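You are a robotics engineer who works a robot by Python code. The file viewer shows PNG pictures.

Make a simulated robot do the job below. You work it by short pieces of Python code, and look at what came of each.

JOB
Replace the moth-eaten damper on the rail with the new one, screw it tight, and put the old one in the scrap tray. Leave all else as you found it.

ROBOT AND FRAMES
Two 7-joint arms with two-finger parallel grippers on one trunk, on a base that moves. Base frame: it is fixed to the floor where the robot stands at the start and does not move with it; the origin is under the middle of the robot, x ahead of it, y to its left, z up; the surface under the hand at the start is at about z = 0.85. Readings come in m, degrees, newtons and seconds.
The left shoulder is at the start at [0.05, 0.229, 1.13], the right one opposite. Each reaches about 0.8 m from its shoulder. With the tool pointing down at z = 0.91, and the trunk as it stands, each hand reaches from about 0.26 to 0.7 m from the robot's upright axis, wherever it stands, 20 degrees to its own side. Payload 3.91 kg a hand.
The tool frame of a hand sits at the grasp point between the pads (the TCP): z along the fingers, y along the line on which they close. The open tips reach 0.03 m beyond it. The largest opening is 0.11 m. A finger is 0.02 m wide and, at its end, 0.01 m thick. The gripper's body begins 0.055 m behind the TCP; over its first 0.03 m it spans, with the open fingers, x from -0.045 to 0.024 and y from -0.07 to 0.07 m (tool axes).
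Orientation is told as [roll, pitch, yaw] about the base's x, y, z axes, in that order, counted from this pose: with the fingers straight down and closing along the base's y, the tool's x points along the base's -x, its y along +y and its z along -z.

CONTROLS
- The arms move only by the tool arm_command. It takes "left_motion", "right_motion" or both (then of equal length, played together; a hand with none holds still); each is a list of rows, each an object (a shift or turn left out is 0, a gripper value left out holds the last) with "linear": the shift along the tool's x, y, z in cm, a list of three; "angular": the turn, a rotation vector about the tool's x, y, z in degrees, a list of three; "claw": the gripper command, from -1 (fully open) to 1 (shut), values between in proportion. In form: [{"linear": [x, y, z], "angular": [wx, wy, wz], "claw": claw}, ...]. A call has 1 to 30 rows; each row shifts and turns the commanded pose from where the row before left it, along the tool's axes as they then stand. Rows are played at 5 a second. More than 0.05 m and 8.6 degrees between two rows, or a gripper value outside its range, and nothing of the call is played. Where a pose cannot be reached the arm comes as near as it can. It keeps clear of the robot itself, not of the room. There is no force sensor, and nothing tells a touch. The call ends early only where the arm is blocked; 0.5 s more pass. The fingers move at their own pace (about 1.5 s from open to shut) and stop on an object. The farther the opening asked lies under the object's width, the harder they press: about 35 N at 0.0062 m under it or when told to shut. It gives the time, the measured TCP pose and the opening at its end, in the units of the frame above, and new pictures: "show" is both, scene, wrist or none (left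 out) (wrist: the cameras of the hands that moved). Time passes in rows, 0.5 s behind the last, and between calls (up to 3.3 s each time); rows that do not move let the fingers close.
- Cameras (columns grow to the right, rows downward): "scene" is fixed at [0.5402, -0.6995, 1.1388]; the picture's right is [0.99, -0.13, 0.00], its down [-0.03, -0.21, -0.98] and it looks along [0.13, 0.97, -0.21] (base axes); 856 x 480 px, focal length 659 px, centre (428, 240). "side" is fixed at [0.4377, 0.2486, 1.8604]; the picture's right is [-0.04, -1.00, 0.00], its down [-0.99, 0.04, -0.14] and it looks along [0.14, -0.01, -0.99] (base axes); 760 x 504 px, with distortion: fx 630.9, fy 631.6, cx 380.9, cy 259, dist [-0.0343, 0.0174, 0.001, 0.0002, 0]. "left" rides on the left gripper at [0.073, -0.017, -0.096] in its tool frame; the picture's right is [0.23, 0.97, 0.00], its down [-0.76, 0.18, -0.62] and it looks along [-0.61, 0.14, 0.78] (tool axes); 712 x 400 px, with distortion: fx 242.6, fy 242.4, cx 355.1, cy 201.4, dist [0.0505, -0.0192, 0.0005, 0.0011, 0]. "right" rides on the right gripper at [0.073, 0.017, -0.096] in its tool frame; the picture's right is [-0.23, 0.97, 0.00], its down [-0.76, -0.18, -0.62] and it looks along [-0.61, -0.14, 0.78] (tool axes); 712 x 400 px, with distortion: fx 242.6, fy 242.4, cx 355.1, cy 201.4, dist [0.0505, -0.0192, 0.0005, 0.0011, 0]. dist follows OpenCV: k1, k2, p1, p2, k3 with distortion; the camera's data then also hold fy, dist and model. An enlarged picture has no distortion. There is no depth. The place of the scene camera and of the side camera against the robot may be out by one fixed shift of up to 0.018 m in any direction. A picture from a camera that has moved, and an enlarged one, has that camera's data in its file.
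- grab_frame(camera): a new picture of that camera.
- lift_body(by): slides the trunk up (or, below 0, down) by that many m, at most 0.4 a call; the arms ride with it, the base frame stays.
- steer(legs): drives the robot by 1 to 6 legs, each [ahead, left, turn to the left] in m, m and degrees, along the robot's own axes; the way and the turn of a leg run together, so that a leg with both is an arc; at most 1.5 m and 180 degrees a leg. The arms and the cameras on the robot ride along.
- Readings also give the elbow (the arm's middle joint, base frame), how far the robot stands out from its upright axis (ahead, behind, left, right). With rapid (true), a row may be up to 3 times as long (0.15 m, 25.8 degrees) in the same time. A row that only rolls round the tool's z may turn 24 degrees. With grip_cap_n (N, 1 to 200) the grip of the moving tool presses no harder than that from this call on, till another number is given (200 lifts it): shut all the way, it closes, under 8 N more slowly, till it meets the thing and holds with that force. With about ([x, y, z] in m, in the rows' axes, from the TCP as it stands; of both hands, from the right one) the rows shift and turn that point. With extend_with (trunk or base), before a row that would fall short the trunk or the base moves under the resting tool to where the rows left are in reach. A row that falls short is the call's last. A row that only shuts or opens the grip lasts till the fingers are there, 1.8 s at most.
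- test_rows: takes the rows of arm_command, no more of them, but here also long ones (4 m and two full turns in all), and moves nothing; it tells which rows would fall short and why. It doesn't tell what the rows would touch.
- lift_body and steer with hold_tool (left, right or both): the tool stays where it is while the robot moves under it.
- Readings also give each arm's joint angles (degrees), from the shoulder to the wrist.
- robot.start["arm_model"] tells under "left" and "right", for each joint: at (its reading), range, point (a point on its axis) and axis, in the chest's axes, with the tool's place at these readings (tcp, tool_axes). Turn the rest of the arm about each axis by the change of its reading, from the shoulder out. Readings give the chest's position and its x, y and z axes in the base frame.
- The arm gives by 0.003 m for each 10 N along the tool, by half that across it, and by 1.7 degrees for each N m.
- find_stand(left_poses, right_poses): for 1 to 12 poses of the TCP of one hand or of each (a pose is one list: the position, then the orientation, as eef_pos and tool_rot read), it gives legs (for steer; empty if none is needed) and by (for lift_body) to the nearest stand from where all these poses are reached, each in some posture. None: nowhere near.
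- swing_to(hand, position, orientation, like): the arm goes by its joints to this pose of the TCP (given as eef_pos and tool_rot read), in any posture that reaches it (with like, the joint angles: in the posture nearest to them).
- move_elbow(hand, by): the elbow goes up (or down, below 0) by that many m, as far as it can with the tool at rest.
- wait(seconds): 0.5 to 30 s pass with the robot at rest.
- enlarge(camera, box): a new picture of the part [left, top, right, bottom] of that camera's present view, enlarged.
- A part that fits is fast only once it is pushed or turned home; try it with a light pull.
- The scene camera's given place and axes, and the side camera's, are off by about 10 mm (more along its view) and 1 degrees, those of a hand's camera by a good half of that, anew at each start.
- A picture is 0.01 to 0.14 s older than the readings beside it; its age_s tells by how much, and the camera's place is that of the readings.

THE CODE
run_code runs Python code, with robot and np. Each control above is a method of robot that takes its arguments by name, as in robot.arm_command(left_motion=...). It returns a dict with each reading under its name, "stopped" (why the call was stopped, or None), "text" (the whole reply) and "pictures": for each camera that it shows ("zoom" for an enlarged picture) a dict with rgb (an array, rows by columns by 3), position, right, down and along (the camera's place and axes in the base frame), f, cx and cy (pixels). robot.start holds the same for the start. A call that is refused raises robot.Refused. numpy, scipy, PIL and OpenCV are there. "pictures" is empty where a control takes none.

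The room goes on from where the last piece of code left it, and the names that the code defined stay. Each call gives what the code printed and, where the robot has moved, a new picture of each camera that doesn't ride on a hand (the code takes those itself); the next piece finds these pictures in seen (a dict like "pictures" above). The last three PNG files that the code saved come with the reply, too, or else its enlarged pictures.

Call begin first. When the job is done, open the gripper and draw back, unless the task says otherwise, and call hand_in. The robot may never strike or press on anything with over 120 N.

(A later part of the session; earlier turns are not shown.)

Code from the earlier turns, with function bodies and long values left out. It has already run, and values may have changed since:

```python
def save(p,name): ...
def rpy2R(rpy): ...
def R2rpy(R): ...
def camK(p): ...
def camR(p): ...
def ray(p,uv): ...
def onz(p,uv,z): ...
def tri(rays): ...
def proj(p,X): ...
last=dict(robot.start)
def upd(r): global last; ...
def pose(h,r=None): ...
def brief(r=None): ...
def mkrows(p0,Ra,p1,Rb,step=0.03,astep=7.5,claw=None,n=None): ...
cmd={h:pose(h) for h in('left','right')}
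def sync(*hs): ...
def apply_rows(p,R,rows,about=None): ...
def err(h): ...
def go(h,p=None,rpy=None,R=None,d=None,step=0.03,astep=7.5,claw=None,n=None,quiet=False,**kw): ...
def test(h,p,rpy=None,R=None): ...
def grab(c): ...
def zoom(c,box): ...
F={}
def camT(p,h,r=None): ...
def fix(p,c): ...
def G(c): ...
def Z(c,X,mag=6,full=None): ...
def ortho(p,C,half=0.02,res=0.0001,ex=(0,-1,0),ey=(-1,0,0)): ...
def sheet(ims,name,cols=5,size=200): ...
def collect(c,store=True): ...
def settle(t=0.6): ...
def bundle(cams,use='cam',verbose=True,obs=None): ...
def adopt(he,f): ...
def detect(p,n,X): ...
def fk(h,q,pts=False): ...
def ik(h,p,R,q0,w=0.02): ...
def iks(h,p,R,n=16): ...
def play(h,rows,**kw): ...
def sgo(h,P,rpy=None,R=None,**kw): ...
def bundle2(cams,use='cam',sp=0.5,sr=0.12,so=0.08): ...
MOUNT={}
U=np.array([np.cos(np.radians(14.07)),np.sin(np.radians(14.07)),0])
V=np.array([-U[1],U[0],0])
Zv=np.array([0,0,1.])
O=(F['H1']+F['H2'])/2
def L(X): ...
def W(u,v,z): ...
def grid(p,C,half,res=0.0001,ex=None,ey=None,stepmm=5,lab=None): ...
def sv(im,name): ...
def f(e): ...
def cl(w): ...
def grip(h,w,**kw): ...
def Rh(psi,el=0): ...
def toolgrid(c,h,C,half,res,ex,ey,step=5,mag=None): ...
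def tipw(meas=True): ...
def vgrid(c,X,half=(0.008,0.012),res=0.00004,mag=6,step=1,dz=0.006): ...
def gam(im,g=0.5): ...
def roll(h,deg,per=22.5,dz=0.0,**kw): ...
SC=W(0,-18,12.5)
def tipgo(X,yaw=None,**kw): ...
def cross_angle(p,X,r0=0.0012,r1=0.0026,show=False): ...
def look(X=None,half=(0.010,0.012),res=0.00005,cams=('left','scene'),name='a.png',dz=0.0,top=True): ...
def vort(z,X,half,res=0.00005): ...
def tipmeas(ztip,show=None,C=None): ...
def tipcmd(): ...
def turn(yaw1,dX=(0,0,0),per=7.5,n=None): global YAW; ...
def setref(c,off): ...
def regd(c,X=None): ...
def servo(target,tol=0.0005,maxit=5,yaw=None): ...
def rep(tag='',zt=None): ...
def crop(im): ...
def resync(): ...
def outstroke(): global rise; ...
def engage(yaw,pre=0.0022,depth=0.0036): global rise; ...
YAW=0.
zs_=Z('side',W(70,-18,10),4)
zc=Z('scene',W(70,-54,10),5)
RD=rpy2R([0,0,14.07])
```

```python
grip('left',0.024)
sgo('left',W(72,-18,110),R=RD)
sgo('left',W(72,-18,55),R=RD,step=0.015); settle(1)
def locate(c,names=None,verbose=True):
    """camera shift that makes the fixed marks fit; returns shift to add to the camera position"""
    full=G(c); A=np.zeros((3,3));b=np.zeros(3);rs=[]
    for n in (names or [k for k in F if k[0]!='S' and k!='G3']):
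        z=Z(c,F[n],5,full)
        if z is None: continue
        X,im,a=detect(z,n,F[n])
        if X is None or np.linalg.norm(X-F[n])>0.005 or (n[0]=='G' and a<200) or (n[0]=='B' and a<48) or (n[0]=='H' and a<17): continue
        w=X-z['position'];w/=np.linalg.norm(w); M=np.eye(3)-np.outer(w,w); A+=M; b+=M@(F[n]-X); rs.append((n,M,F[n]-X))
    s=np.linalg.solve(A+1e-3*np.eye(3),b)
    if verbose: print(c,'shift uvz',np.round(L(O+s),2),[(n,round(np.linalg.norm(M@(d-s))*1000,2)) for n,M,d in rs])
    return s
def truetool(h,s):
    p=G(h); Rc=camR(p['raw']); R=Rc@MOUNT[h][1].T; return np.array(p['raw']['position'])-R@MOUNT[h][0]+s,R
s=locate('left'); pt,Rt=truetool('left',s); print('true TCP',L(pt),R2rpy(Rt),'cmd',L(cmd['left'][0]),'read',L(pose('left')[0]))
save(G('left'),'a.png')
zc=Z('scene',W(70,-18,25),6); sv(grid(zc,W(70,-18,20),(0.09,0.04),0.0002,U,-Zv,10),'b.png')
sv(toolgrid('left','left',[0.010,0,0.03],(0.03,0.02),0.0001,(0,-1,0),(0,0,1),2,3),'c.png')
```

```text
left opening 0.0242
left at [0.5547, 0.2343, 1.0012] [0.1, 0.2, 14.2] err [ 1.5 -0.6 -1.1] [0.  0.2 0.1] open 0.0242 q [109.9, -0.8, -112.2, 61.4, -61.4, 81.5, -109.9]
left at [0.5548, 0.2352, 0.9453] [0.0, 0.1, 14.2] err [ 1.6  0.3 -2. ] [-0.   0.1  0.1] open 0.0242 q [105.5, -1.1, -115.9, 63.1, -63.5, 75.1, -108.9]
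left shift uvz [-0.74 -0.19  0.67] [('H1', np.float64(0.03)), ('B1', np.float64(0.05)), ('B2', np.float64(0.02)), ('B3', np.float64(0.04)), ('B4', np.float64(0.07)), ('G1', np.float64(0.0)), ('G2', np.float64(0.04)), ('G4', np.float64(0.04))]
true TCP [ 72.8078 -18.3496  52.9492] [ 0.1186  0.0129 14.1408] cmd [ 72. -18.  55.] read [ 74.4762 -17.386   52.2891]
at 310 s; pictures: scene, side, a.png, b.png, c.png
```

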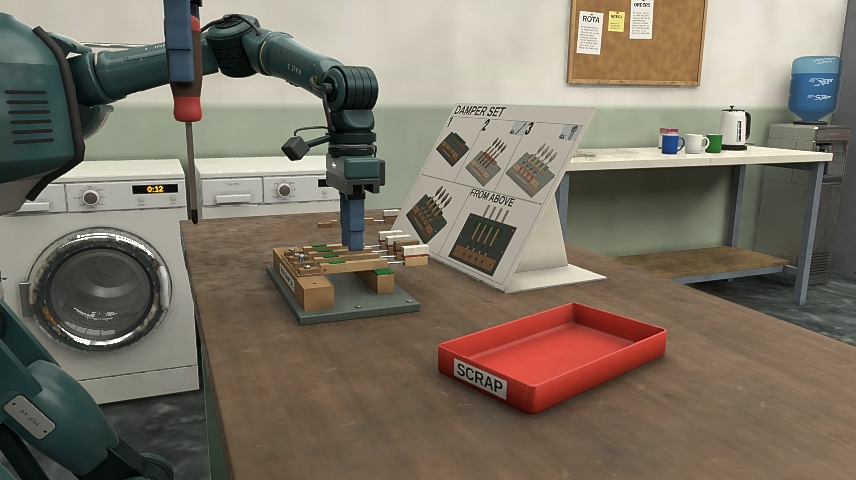

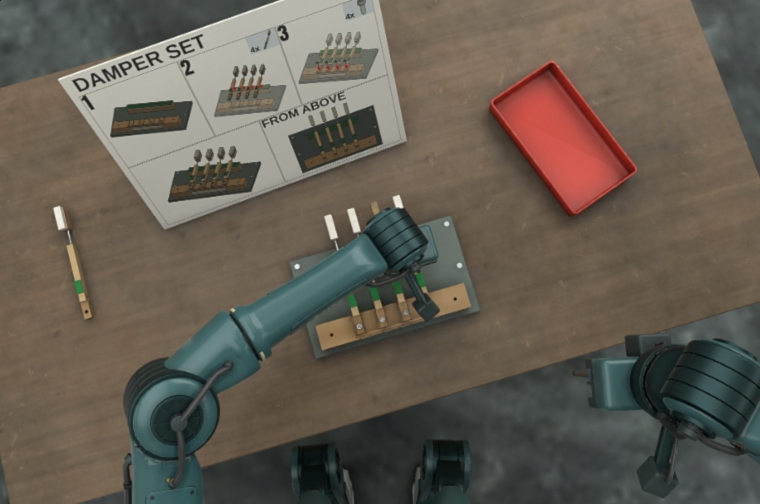

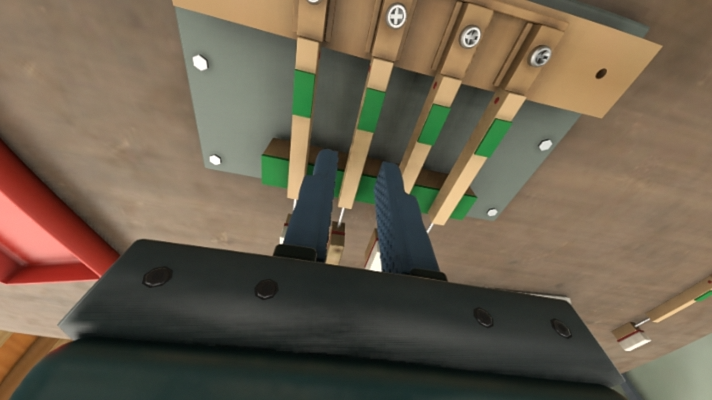

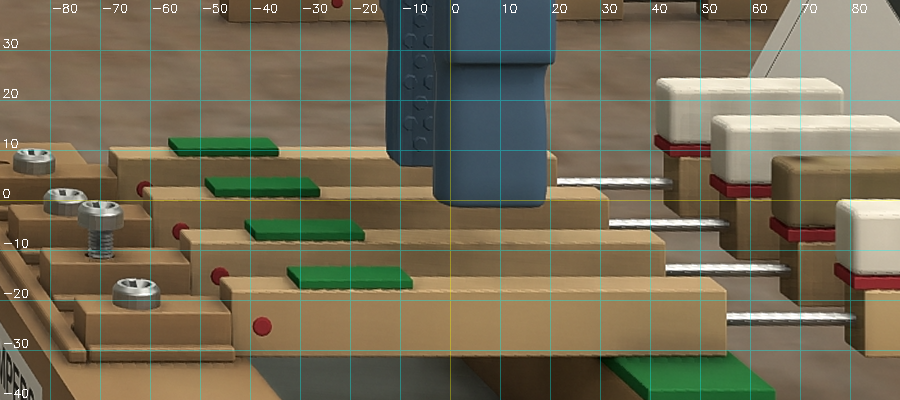

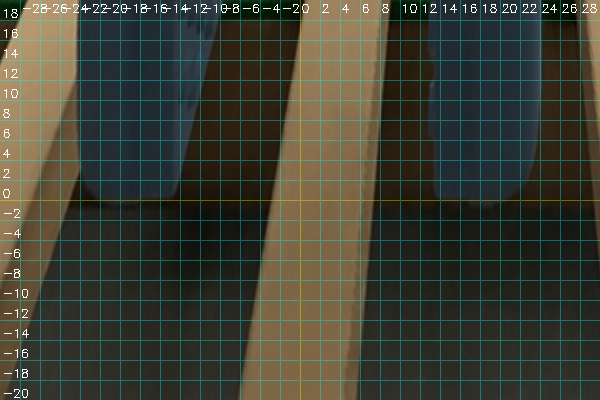

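```python
go('left',d=0.0006*V-0.0005*U+[0,0,-0.0205],step=0.005); settle()
s=locate('left'); pt,Rt=truetool('left',s); print('true TCP',L(pt),R2rpy(Rt))
grip('left',0.0,grip_cap_n=20); settle(1); print(last['left_opening'])
s=locate('left'); PGRAB,RGRAB=truetool('left',s); print('true TCP',L(PGRAB),R2rpy(RGRAB))
LG=G('left'); LGz=toolgrid('left','left',[0.05,0,0.0235],(0.02,0.045),0.0001,(0,-1,0),(1,0,0),5,2.2)
def sceneview(C=(75,-18,15),half=(0.10,0.035)):
    zc=Z('scene',W(*C),5.5); return grid(zc,W(*C),half,0.0002,U,-Zv,10)
i0=sceneview()
go('left',d=[0,0,0.004],n=4); settle(); i1=sceneview()
sv(np.vstack([i0,i1]),'a.png'); save(G('left'),'b.png')
```

```text
left at [0.5544, 0.2348, 0.9276] [0.1, 0.0, 14.1] err [ 1.8 -0.6  0.8] [0.1 0.  0. ] open 0.0242 q [103.7, -1.2, -116.7, 63.4, -64.7, 73.4, -108.3]
left shift uvz [0.62 1.46 0.01] [('H1', np.float64(0.04)), ('B1', np.float64(0.14)), ('B2', np.float64(0.07)), ('B3', np.float64(0.07)), ('B4', np.float64(0.16)), ('G1', np.float64(0.03)), ('G2', np.float64(0.03))]
true TCP [ 71.9538 -17.9438  33.6713] [ 0.0994  0.0993 14.163 ]
left opening 0.0091
0.0092
left shift uvz [ 0.64  1.43 -0.03] [('H1', np.float64(0.05)), ('B1', np.float64(0.14)), ('B2', np.float64(0.08)), ('B3', np.float64(0.07)), ('B4', np.float64(0.15)), ('G1', np.float64(0.03)), ('G2', np.float64(0.06))]
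true TCP [ 72.0903 -17.9793  33.6502] [ 0.1068  0.0849 14.1681]
left at [0.5541, 0.2359, 0.9301] [0.1, 0.0, 14.1] err [ 1.5  0.5 -0.7] [0.1 0.  0. ] open 0.0092 q [104.0, -1.2, -116.5, 63.4, -64.5, 73.8, -108.4]
at 315 s; pictures: scene, side, a.png, b.png
```

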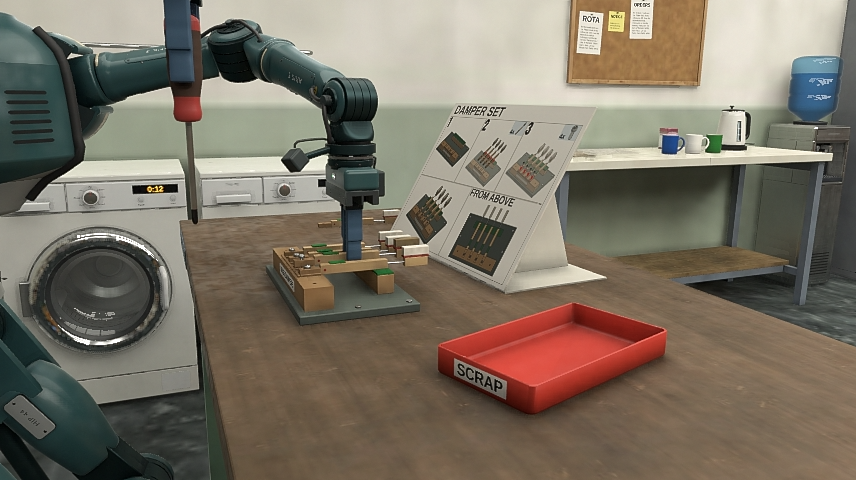

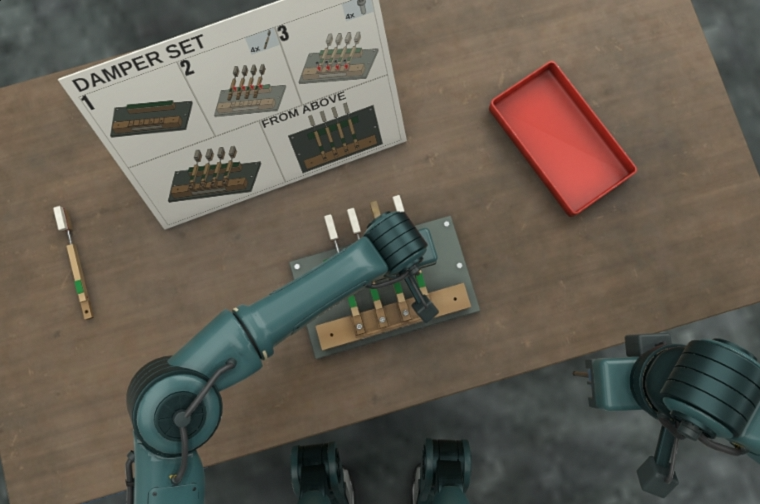

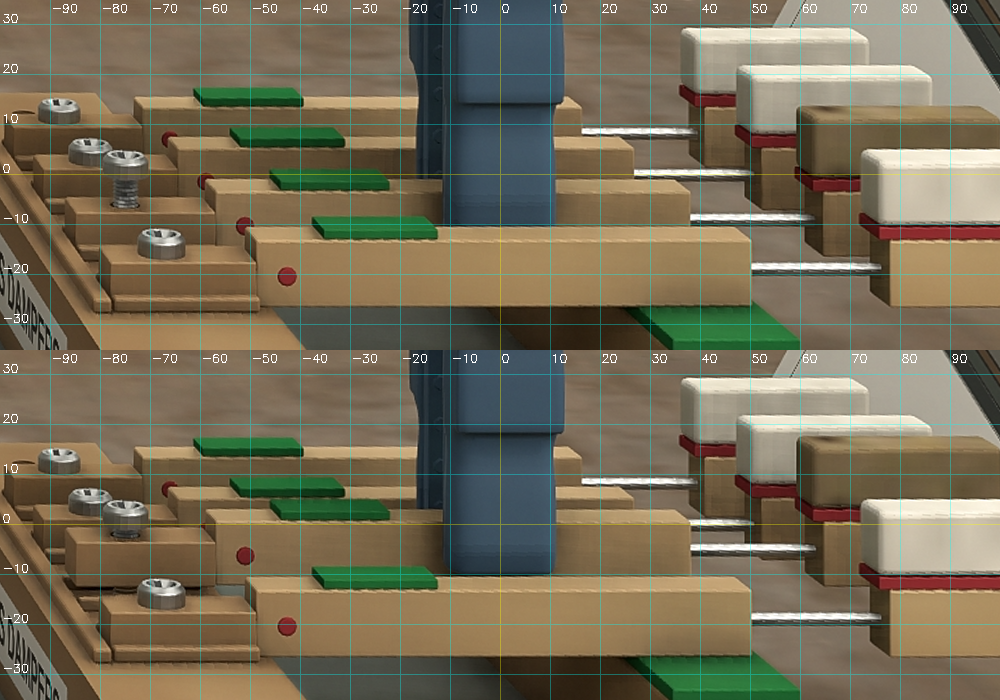

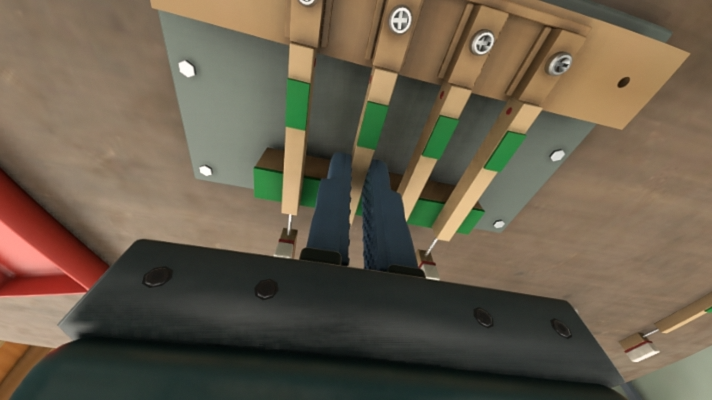

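```python
go('left',d=[0,0,0.004],n=5); settle(); i0=sceneview(); 
go('left',d=[0,0,0.003],n=4); settle(); i1=sceneview()
sv(np.vstack([i0,i1]),'a.png')
```

```text
left at [0.553, 0.2348, 0.9338] [0.1, 0.0, 14.1] err [ 0.4 -0.6 -1. ] [0.1 0.  0. ] open 0.0092 q [104.4, -1.1, -116.2, 63.3, -64.4, 74.2, -108.5]
left at [0.5542, 0.2366, 0.9363] [0.1, 0.0, 14.1] err [ 1.6  1.2 -1.5] [0.1 0.  0. ] open 0.0092 q [104.6, -1.1, -116.1, 63.3, -64.3, 74.4, -108.5]
at 319 s; pictures: scene, side, a.png
```

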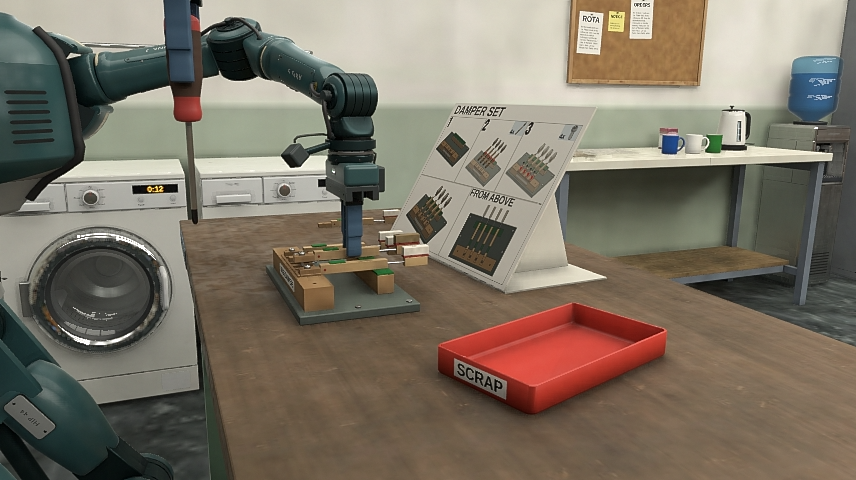

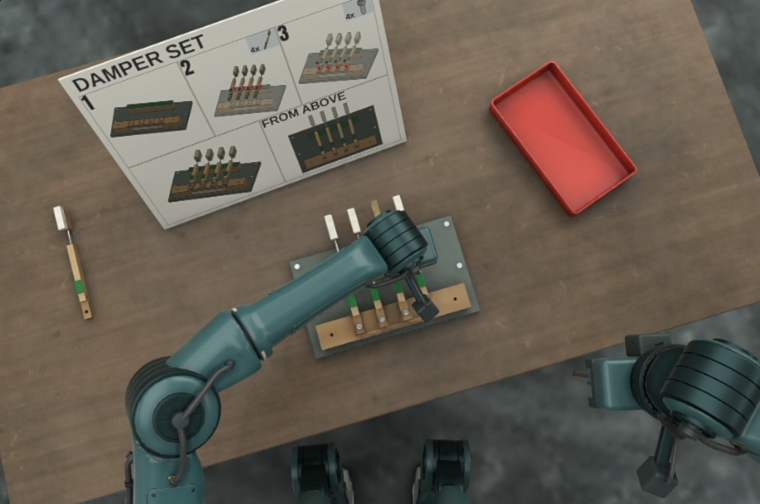

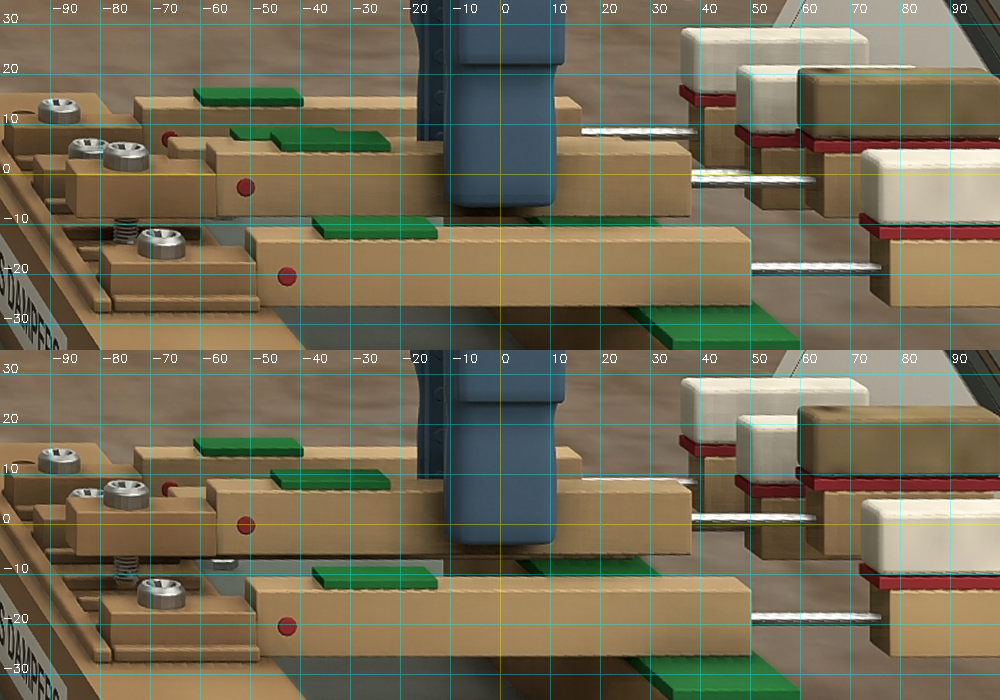

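```python
go('left',d=[0,0,0.02],step=0.004); go('left',d=[0,0,0.03],step=0.008); settle()
i0=sceneview((75,-18,55),(0.10,0.04))
TMP=(-25,240)
print(test('left',W(TMP[0]+72,TMP[1],90),R=RD))
go('left',W(TMP[0]+72,TMP[1],92),R=RD,step=0.012)
go('left',W(TMP[0]+72,TMP[1],12),R=RD,step=0.008); settle()
C=W(TMP[0]+75,TMP[1],-25); i1=grid(Z('scene',C,6),C,(0.10,0.035),0.0002,U,-Zv,10)
sv(np.vstack([i0,i1]),'a.png')
sv(grid(Z('side',W(0,-18,0)),W(0,-18,0),(0.025,0.022),0.00007,stepmm=2),'b.png')
```

```text
left at [0.5531, 0.2336, 0.9575] [0.1, 0.0, 14.1] err [ 0.5 -1.8 -0.3] [0.1 0.  0. ] open 0.0092 q [106.4, -0.8, -114.8, 63.2, -63.5, 76.5, -108.7]
left at [0.5542, 0.2332, 0.9873] [0.1, 0.0, 14.1] err [ 1.6 -2.2 -0.5] [0.1 0.  0. ] open 0.0092 q [108.8, -0.5, -113.0, 62.5, -62.2, 79.7, -109.3]
every row is in reach
left at [0.4685, 0.4794, 0.9832] [0.0, 0.0, 14.1] err [ 2.2  0.3 -1.1] [0. 0. 0.] open 0.0092 q [122.1, 45.4, -123.2, 108.0, -71.3, 75.3, -112.2]
left at [0.4682, 0.4785, 0.9036] [0.2, 0.0, 14.1] err [ 1.9 -0.6 -0.7] [0.2 0.  0. ] open 0.0092 q [111.8, 44.8, -124.8, 108.2, -80.5, 67.7, -109.1]
at 330 s; pictures: scene, side, a.png, b.png
```

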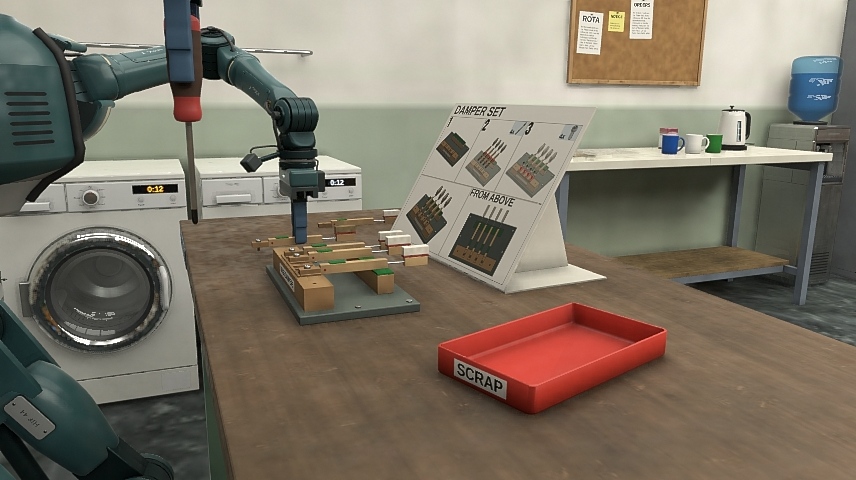

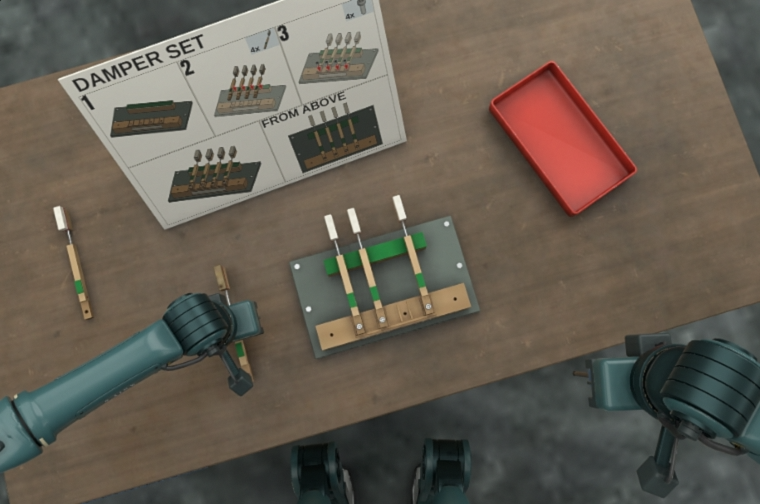

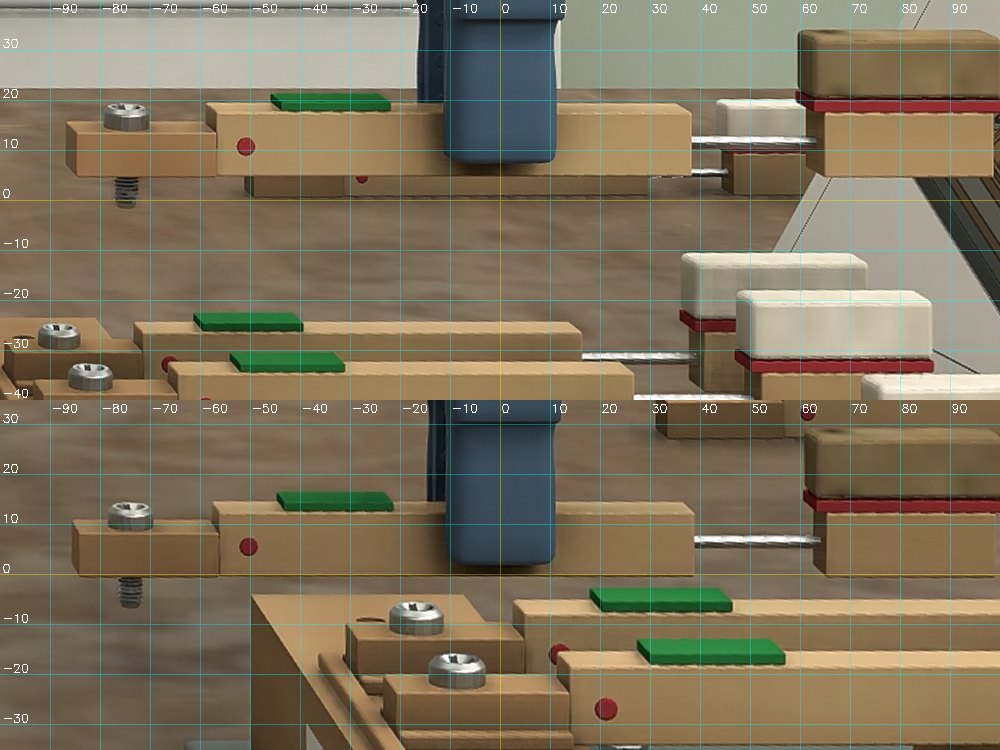

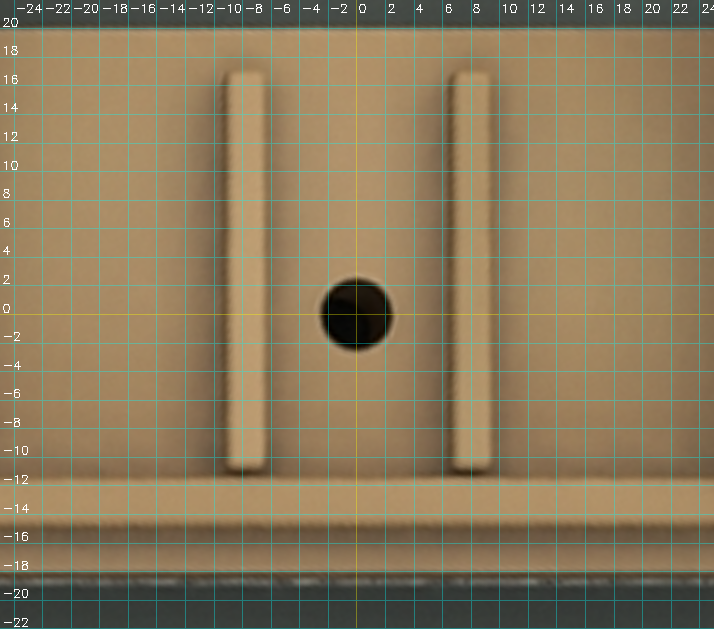

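```python
def tview():
    C=W(TMP[0]+20,TMP[1],-35); return grid(Z('scene',C,6),C,(0.05,0.02),0.0001,U,-Zv,5)
go('left',d=[0,0,-0.010],n=5); go('left',d=[0,0,-0.005],n=8); settle(); i0=tview()
go('left',d=[0,0,-0.0025],n=4); settle(); i1=tview()
sv(np.vstack([i0,i1]),'a.png')
```

```text
left at [0.4667, 0.4789, 0.8931] [0.1, 0.1, 14.1] err [ 0.4 -0.2 -1.2] [0.1 0.1 0. ] open 0.0092 q [110.6, 44.6, -125.2, 108.0, -81.5, 66.7, -108.7]
left at [0.4687, 0.4797, 0.8887] [0.1, 0.0, 14.1] err [ 2.4  0.6 -0.6] [0.1 0.  0. ] open 0.0092 q [110.0, 44.5, -125.3, 107.8, -82.0, 66.2, -108.6]
left at [0.467, 0.4794, 0.8865] [0.1, 0.0, 14.1] err [ 0.7  0.3 -0.3] [0.1 0.  0. ] open 0.0092 q [109.8, 44.5, -125.4, 108.0, -82.4, 66.0, -108.4]
at 335 s; pictures: scene, side, a.png
```

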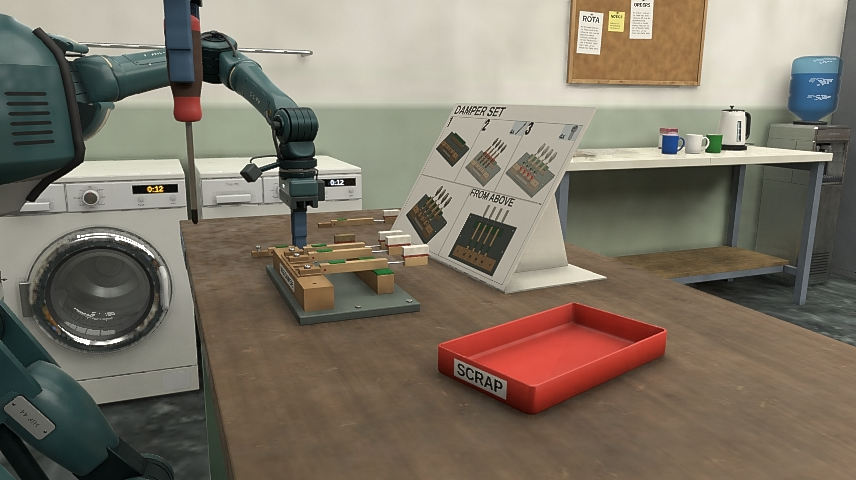

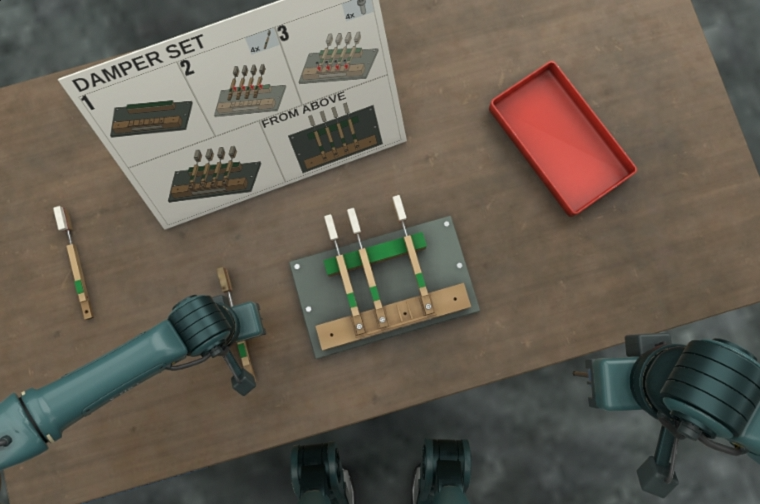

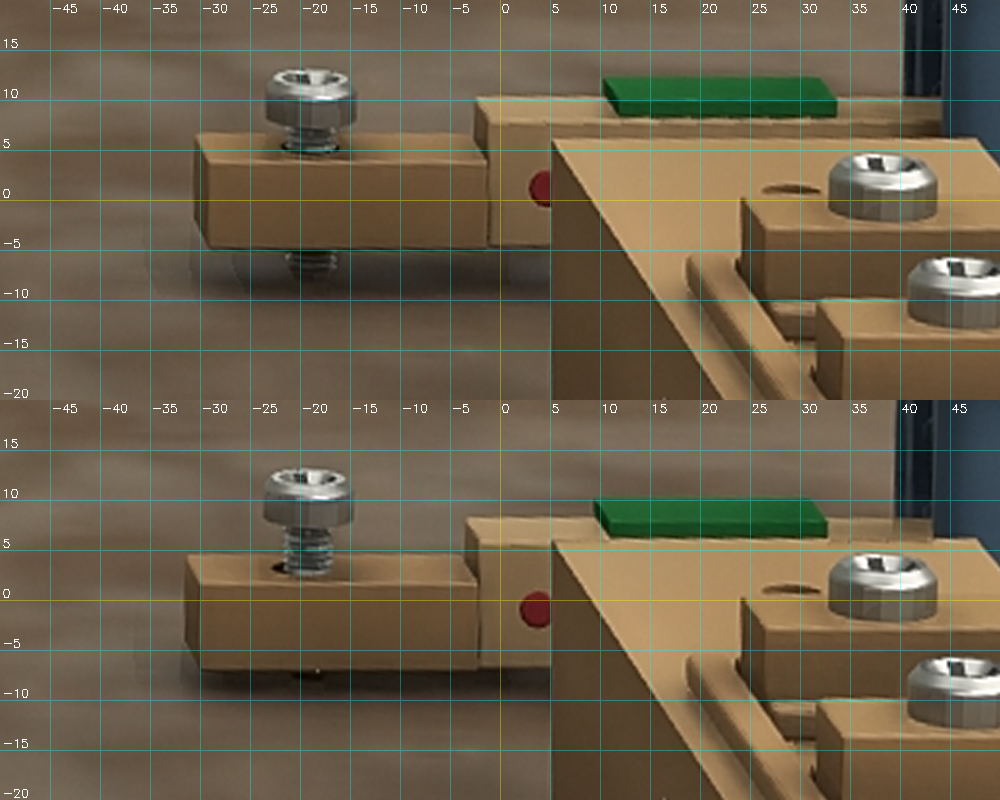

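```python
go('left',d=[0,0,-0.002],n=4); settle(); i0=tview()
grip('left',0.026); settle()
go('left',d=[0,0,0.04],step=0.008); settle(); i1=tview()
sv(np.vstack([i0,i1]),'a.png')
sgo('left',[0.50,0.55,0.99],R=RD)
# new damper, first guess
NDh=np.array([0.508,0.7205,0.85]); aND=14.3
def uv(a): return np.array([np.cos(np.radians(a)),np.sin(np.radians(a)),0]),np.array([-np.sin(np.radians(a)),np.cos(np.radians(a)),0])
Un,Vn=uv(aND)
sv(grid(Z('side',NDh+0.08*Un,3),NDh+0.08*Un+[0,0,0.013],(0.03,0.1),0.0002,-Vn,-Un,10),'b.png')
print(test('left',NDh+0.072*Un+[0,0,0.034],[0,0,aND]))
```

```text
left at [0.4672, 0.4779, 0.8838] [0.1, 0.0, 14.1] err [ 0.9 -1.2 -1. ] [0.1 0.  0. ] open 0.0092 q [109.5, 44.3, -125.4, 107.7, -82.5, 65.8, -108.5]
left opening 0.0257
left at [0.4676, 0.4805, 0.9233] [0.1, 0.0, 14.1] err [ 1.3  1.4 -1.5] [0.1 0.  0. ] open 0.0257 q [113.6, 45.9, -122.9, 108.8, -79.0, 70.7, -109.6]
left at [0.5013, 0.5495, 0.9878] [0.0, 0.1, 14.1] err [ 1.3 -0.5 -2.2] [-0.   0.1  0. ] open 0.0257 q [119.4, 52.2, -120.9, 98.9, -73.5, 80.8, -125.3]
every row is in reach
at 341 s; pictures: scene, side, a.png, b.png
```

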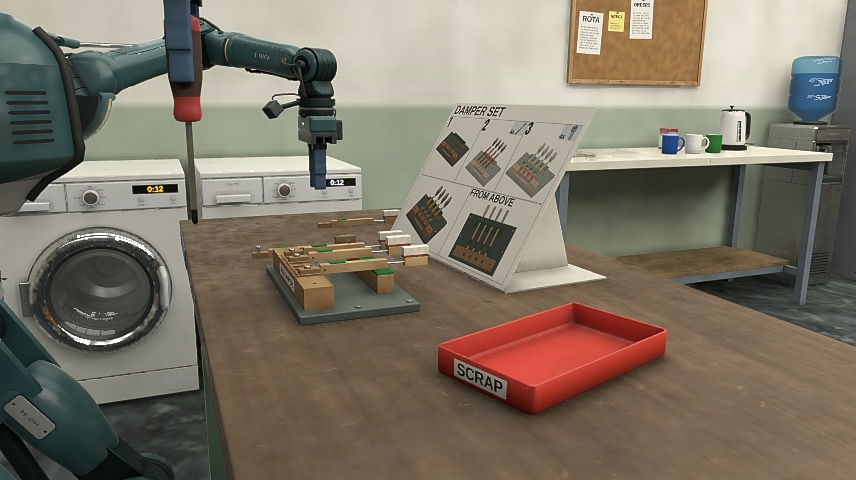

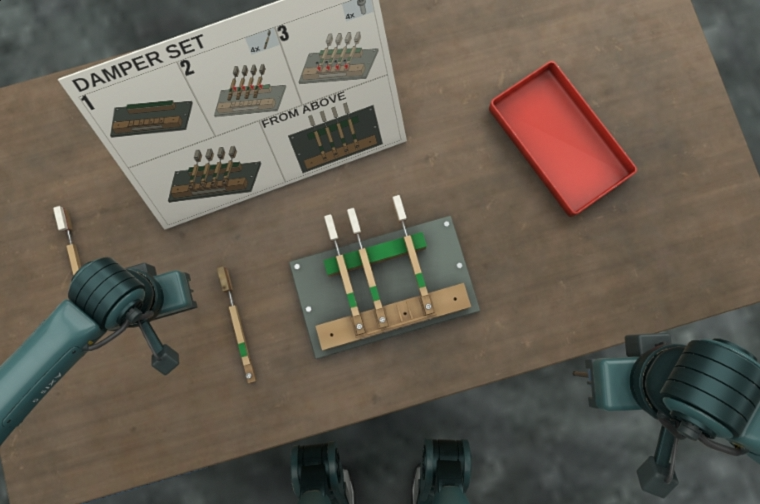

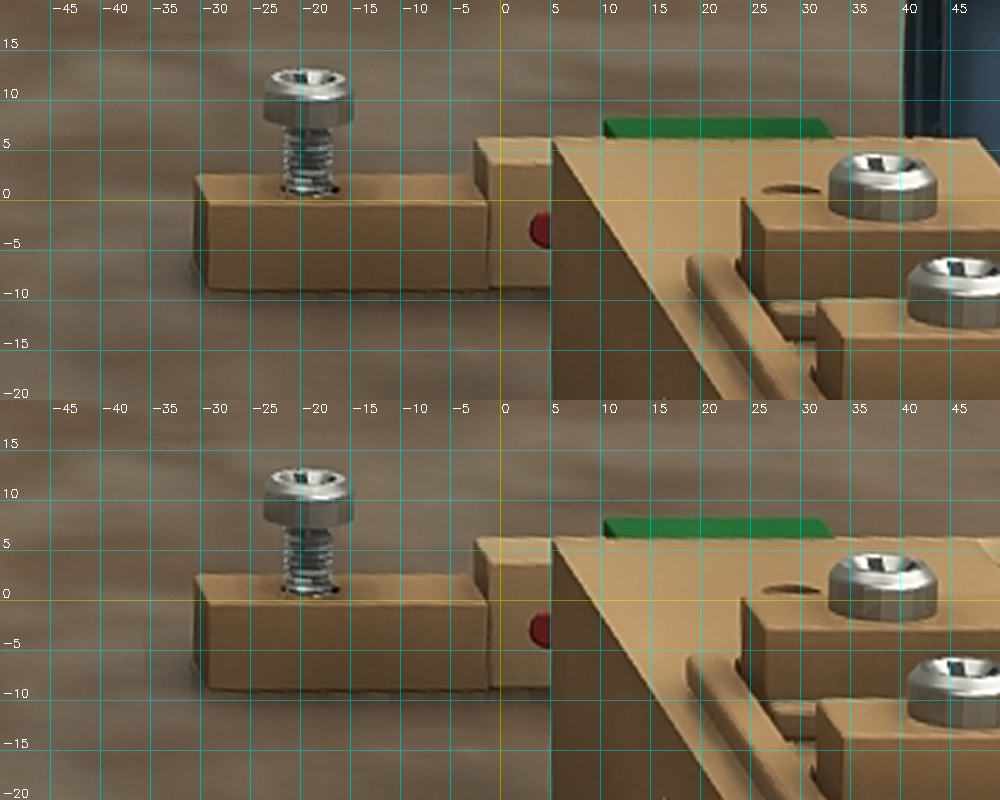

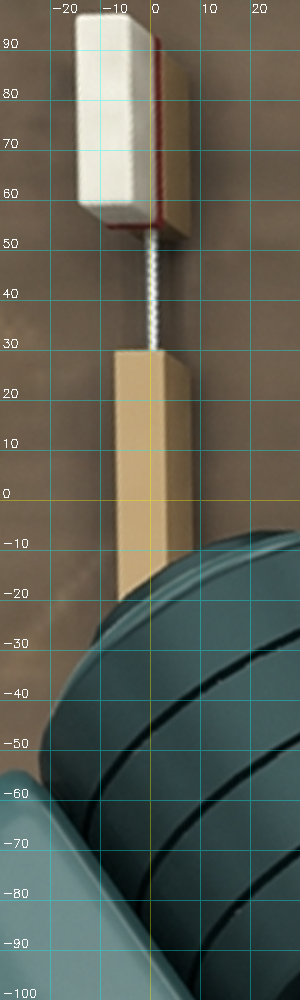

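```python
aND=15.0; Un,Vn=uv(aND); NDh=NDh+0.001*Vn
sgo('left',NDh+0.072*Un+[0,0,0.12],[0,0,aND])
sgo('left',NDh+0.072*Un+[0,0,0.06],[0,0,aND],step=0.015); settle(1)
pl=G('left'); save(pl,'a.png')
z=Z('left',NDh+0.04*Un,2.0); sv(grid(z,NDh+0.055*Un+[0,0,0.0133],(0.02,0.075),0.00015,-Vn,-Un,5),'b.png')
z=Z('left',NDh+[0,0,0.009],5); X,im,a=detect(z,'H',NDh+[0,0,0.0092]); print(X,a); sv(im,'c.png')
z=Z('left',NDh+0.041*Un+[0,0,0.015],5); X2,im,a=detect(z,'G',NDh+0.041*Un+[0,0,0.015]); print(X2,a)
```

```text
left at [0.5792, 0.7404, 0.968] [0.1, -0.1, 14.9] err [ 1.9  0.3 -2. ] [ 0.1 -0.1 -0.1] open 0.0257 q [108.1, 51.6, -119.6, 56.3, -72.2, 83.7, -164.3]
left at [0.578, 0.7404, 0.9082] [0.1, -0.1, 15.0] err [ 0.7  0.3 -1.8] [ 0.1 -0.1  0. ] open 0.0257 q [101.1, 51.8, -119.2, 56.4, -72.6, 77.0, -164.2]
None None
[0.5448 0.7318 0.865 ] 214.13
at 345 s; pictures: scene, side, a.png, b.png, c.png
```

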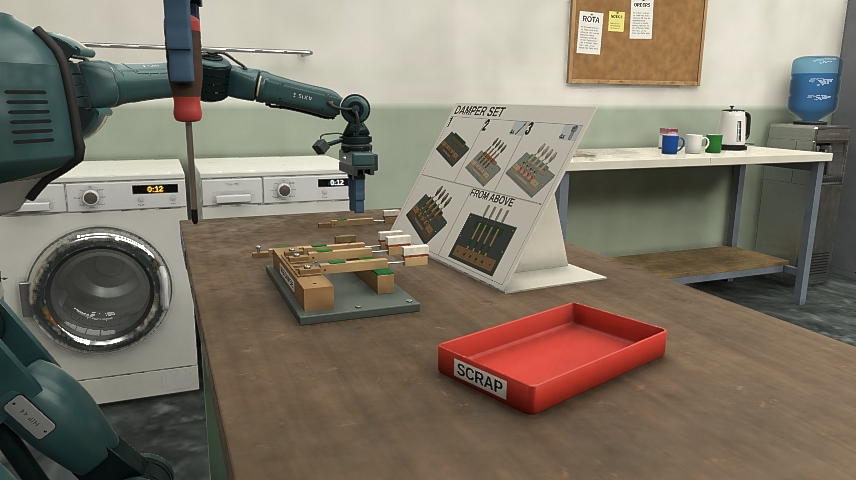

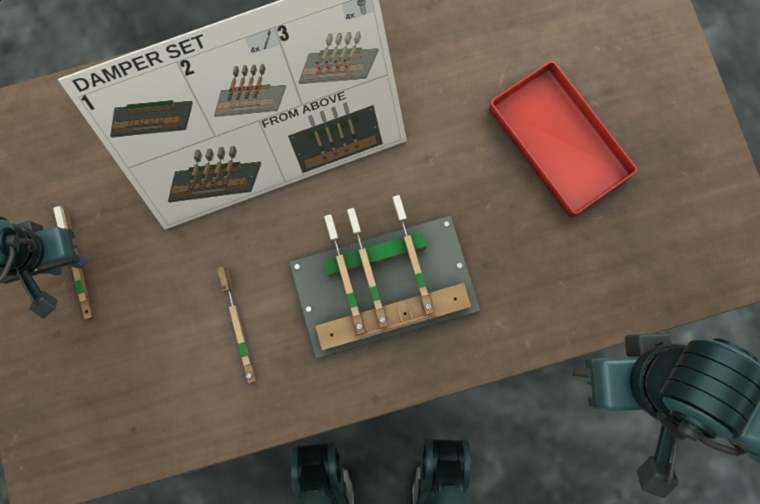

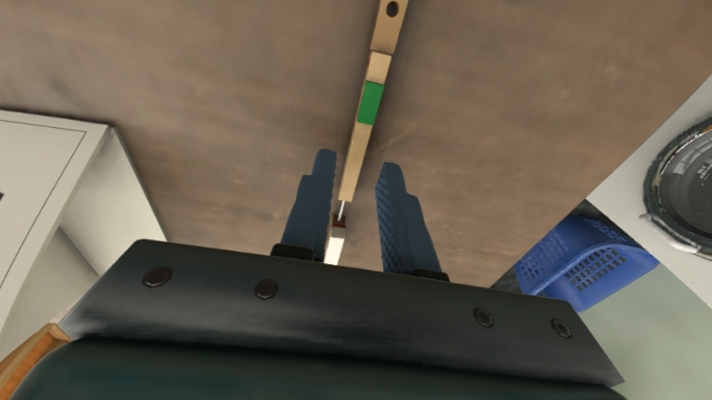

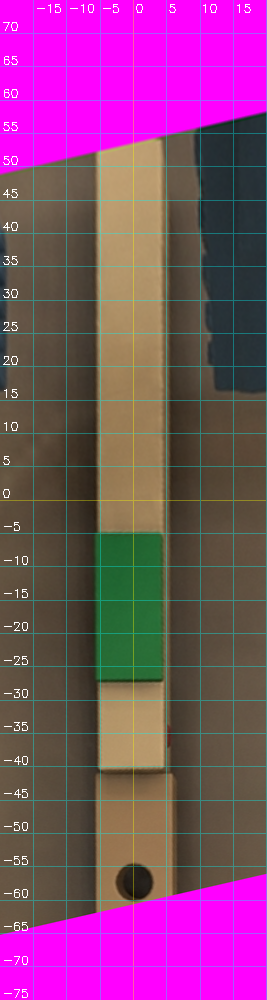

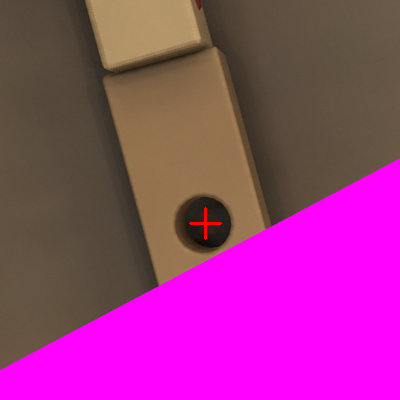

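```python
NDh=NDh-0.0024*Un+0.0004*Vn
go('left',NDh+0.068*Un-0.0008*Un+[0,0,0.0355],[0,0,aND],step=0.006); settle()
grip('left',0.0,grip_cap_n=20); settle(1); print(last['left_opening'])
save(G('left'),'b.png')
go('left',d=[0,0,0.02],step=0.005); go('left',d=[0,0,0.08],step=0.015); settle()
save(G('left'),'c.png')
C=cmd['left'][0]+[0,0,-0.025]; sv(grid(Z('scene',C,6),C,(0.11,0.035),0.0002,Un,-Zv,10),'a.png')
```

```text
left at [0.5717, 0.7389, 0.8832] [0.1, -0.1, 14.9] err [ 1.5  0.3 -2.3] [ 0.1 -0.1 -0.1] open 0.0257 q [98.7, 52.7, -119.3, 58.5, -73.3, 73.9, -163.0]
left opening 0.009
0.0089
left at [0.5717, 0.738, 0.9029] [0.1, -0.1, 15.0] err [ 1.5 -0.6 -2.6] [ 0.1 -0.1  0. ] open 0.0089 q [101.0, 53.3, -118.8, 59.3, -73.8, 76.4, -162.6]
left at [0.5726, 0.7371, 0.984] [0.1, -0.1, 15.0] err [ 2.4 -1.5 -1.5] [ 0.1 -0.1  0. ] open 0.0089 q [109.0, 53.4, -116.4, 59.1, -74.8, 86.5, -162.4]
at 353 s; pictures: scene, side, b.png, c.png, a.png
```

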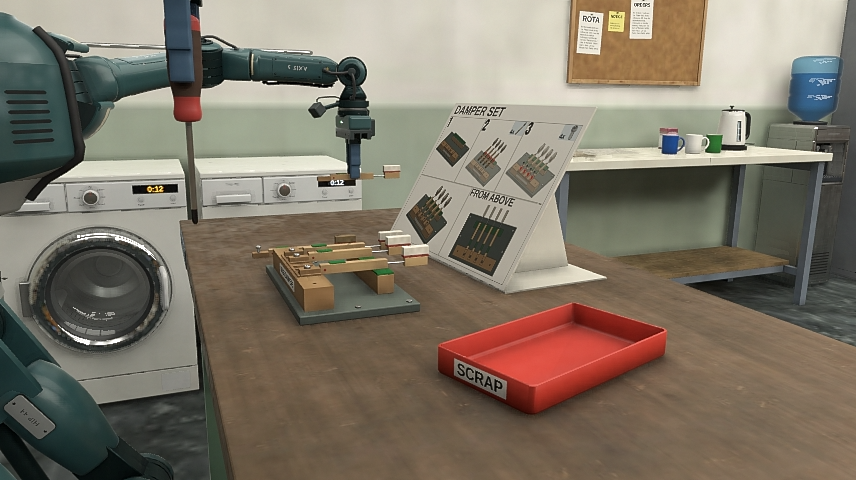

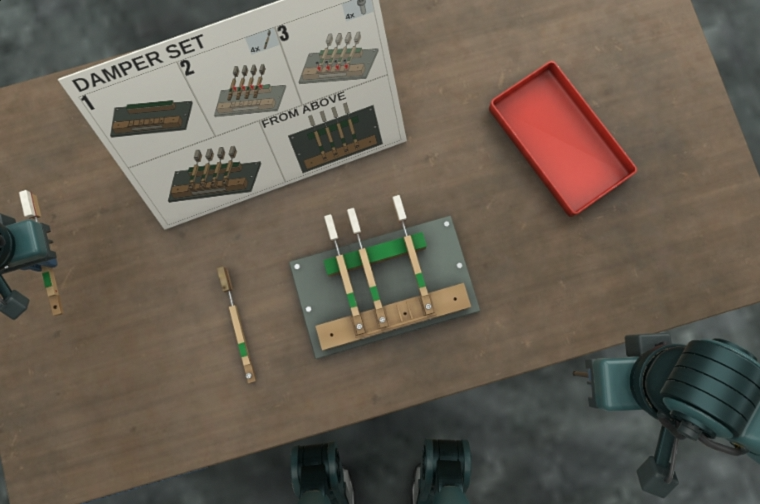

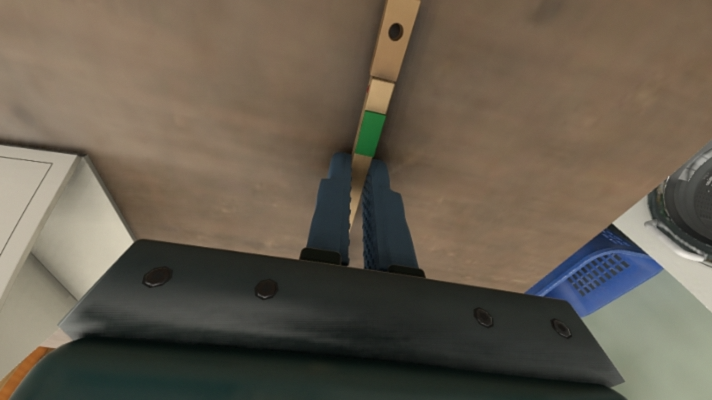

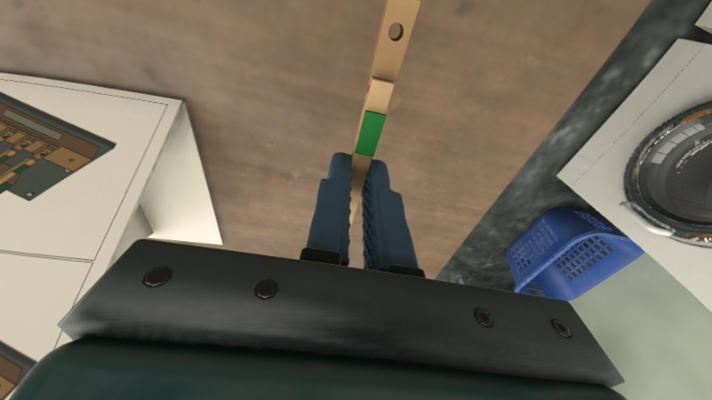

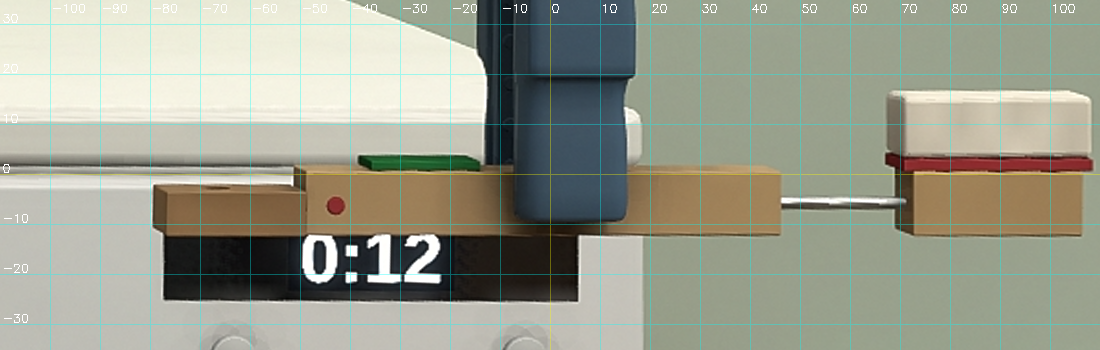

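```python
l=L(cmd['left'][0]); print(l)
sgo('left',W(70,l[1]-60,105),R=RD,step=0.02)
sgo('left',W(69,-18,105),R=RD,step=0.02)
sgo('left',W(69,-18,47),R=RD,step=0.01); settle(1)
def damper_meas(zguess,name='a.png'):
    s=locate('left',['H1','B2','B4','G1','G2','G4']); pt,Rt=truetool('left',s); l=L(pt); print('true TCP',l,R2rpy(Rt))
    zb=l[2]-zguess
    z=Z('left',W(25,-18,zb+9),2.2); z['position']=z['position']+s
    i0=grid(z,W(20,-18,zb+9),(0.012,0.035),0.00007,stepmm=2)
    z2=Z('left',W(41,-18,zb+14.7),5); z2['position']=z2['position']+s; X,_,a=detect(z2,'G',W(41,-18,zb+14.7)); print('pad',None if X is None else L(X),a,'bottom z',zb)
    C=W(10,-24,10); i1=grid(Z('scene',C,6),C,(0.03,0.025),0.00007,U,-Zv,2)
    return i0,i1,s
i0,i1,s=damper_meas(33.3); sv(i0,'a.png'); sv(i1,'b.png'); sv(sceneview(),'c.png')
```

```text
[210.9311 466.4808  93.1891]
left at [0.4507, 0.646, 0.9957] [0.0, -0.2, 14.2] err [ 2.6 -0.2 -1.6] [ 0.  -0.2  0.1] open 0.0089 q [121.3, 71.7, -117.1, 104.9, -80.5, 90.2, -134.8]
left at [0.5529, 0.2343, 0.9963] [0.1, 0.0, 14.1] err [ 2.6  0.1 -1. ] [0.1 0.  0. ] open 0.0089 q [107.1, 0.3, -107.9, 62.2, -66.5, 83.2, -108.1]
left at [0.5518, 0.2342, 0.9375] [0.1, -0.1, 14.1] err [ 1.5  0.  -1.8] [ 0.1 -0.1  0. ] open 0.0089 q [101.8, 0.3, -110.4, 63.8, -70.2, 77.6, -106.7]
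left shift uvz [ 0.93 -0.18 -0.94] [('H1', np.float64(0.08)), ('B2', np.float64(0.09)), ('B4', np.float64(0.16)), ('G1', np.float64(0.08)), ('G2', np.float64(0.02)), ('G4', np.float64(0.09))]
true TCP [ 70.6399 -18.7581  44.9873] [ 0.1369 -0.1    14.1312]
pad [ 43.5289 -18.6157  26.3873] 212.75 bottom z 11.687258938331226
at 362 s; pictures: scene, side, a.png, b.png, c.png
```

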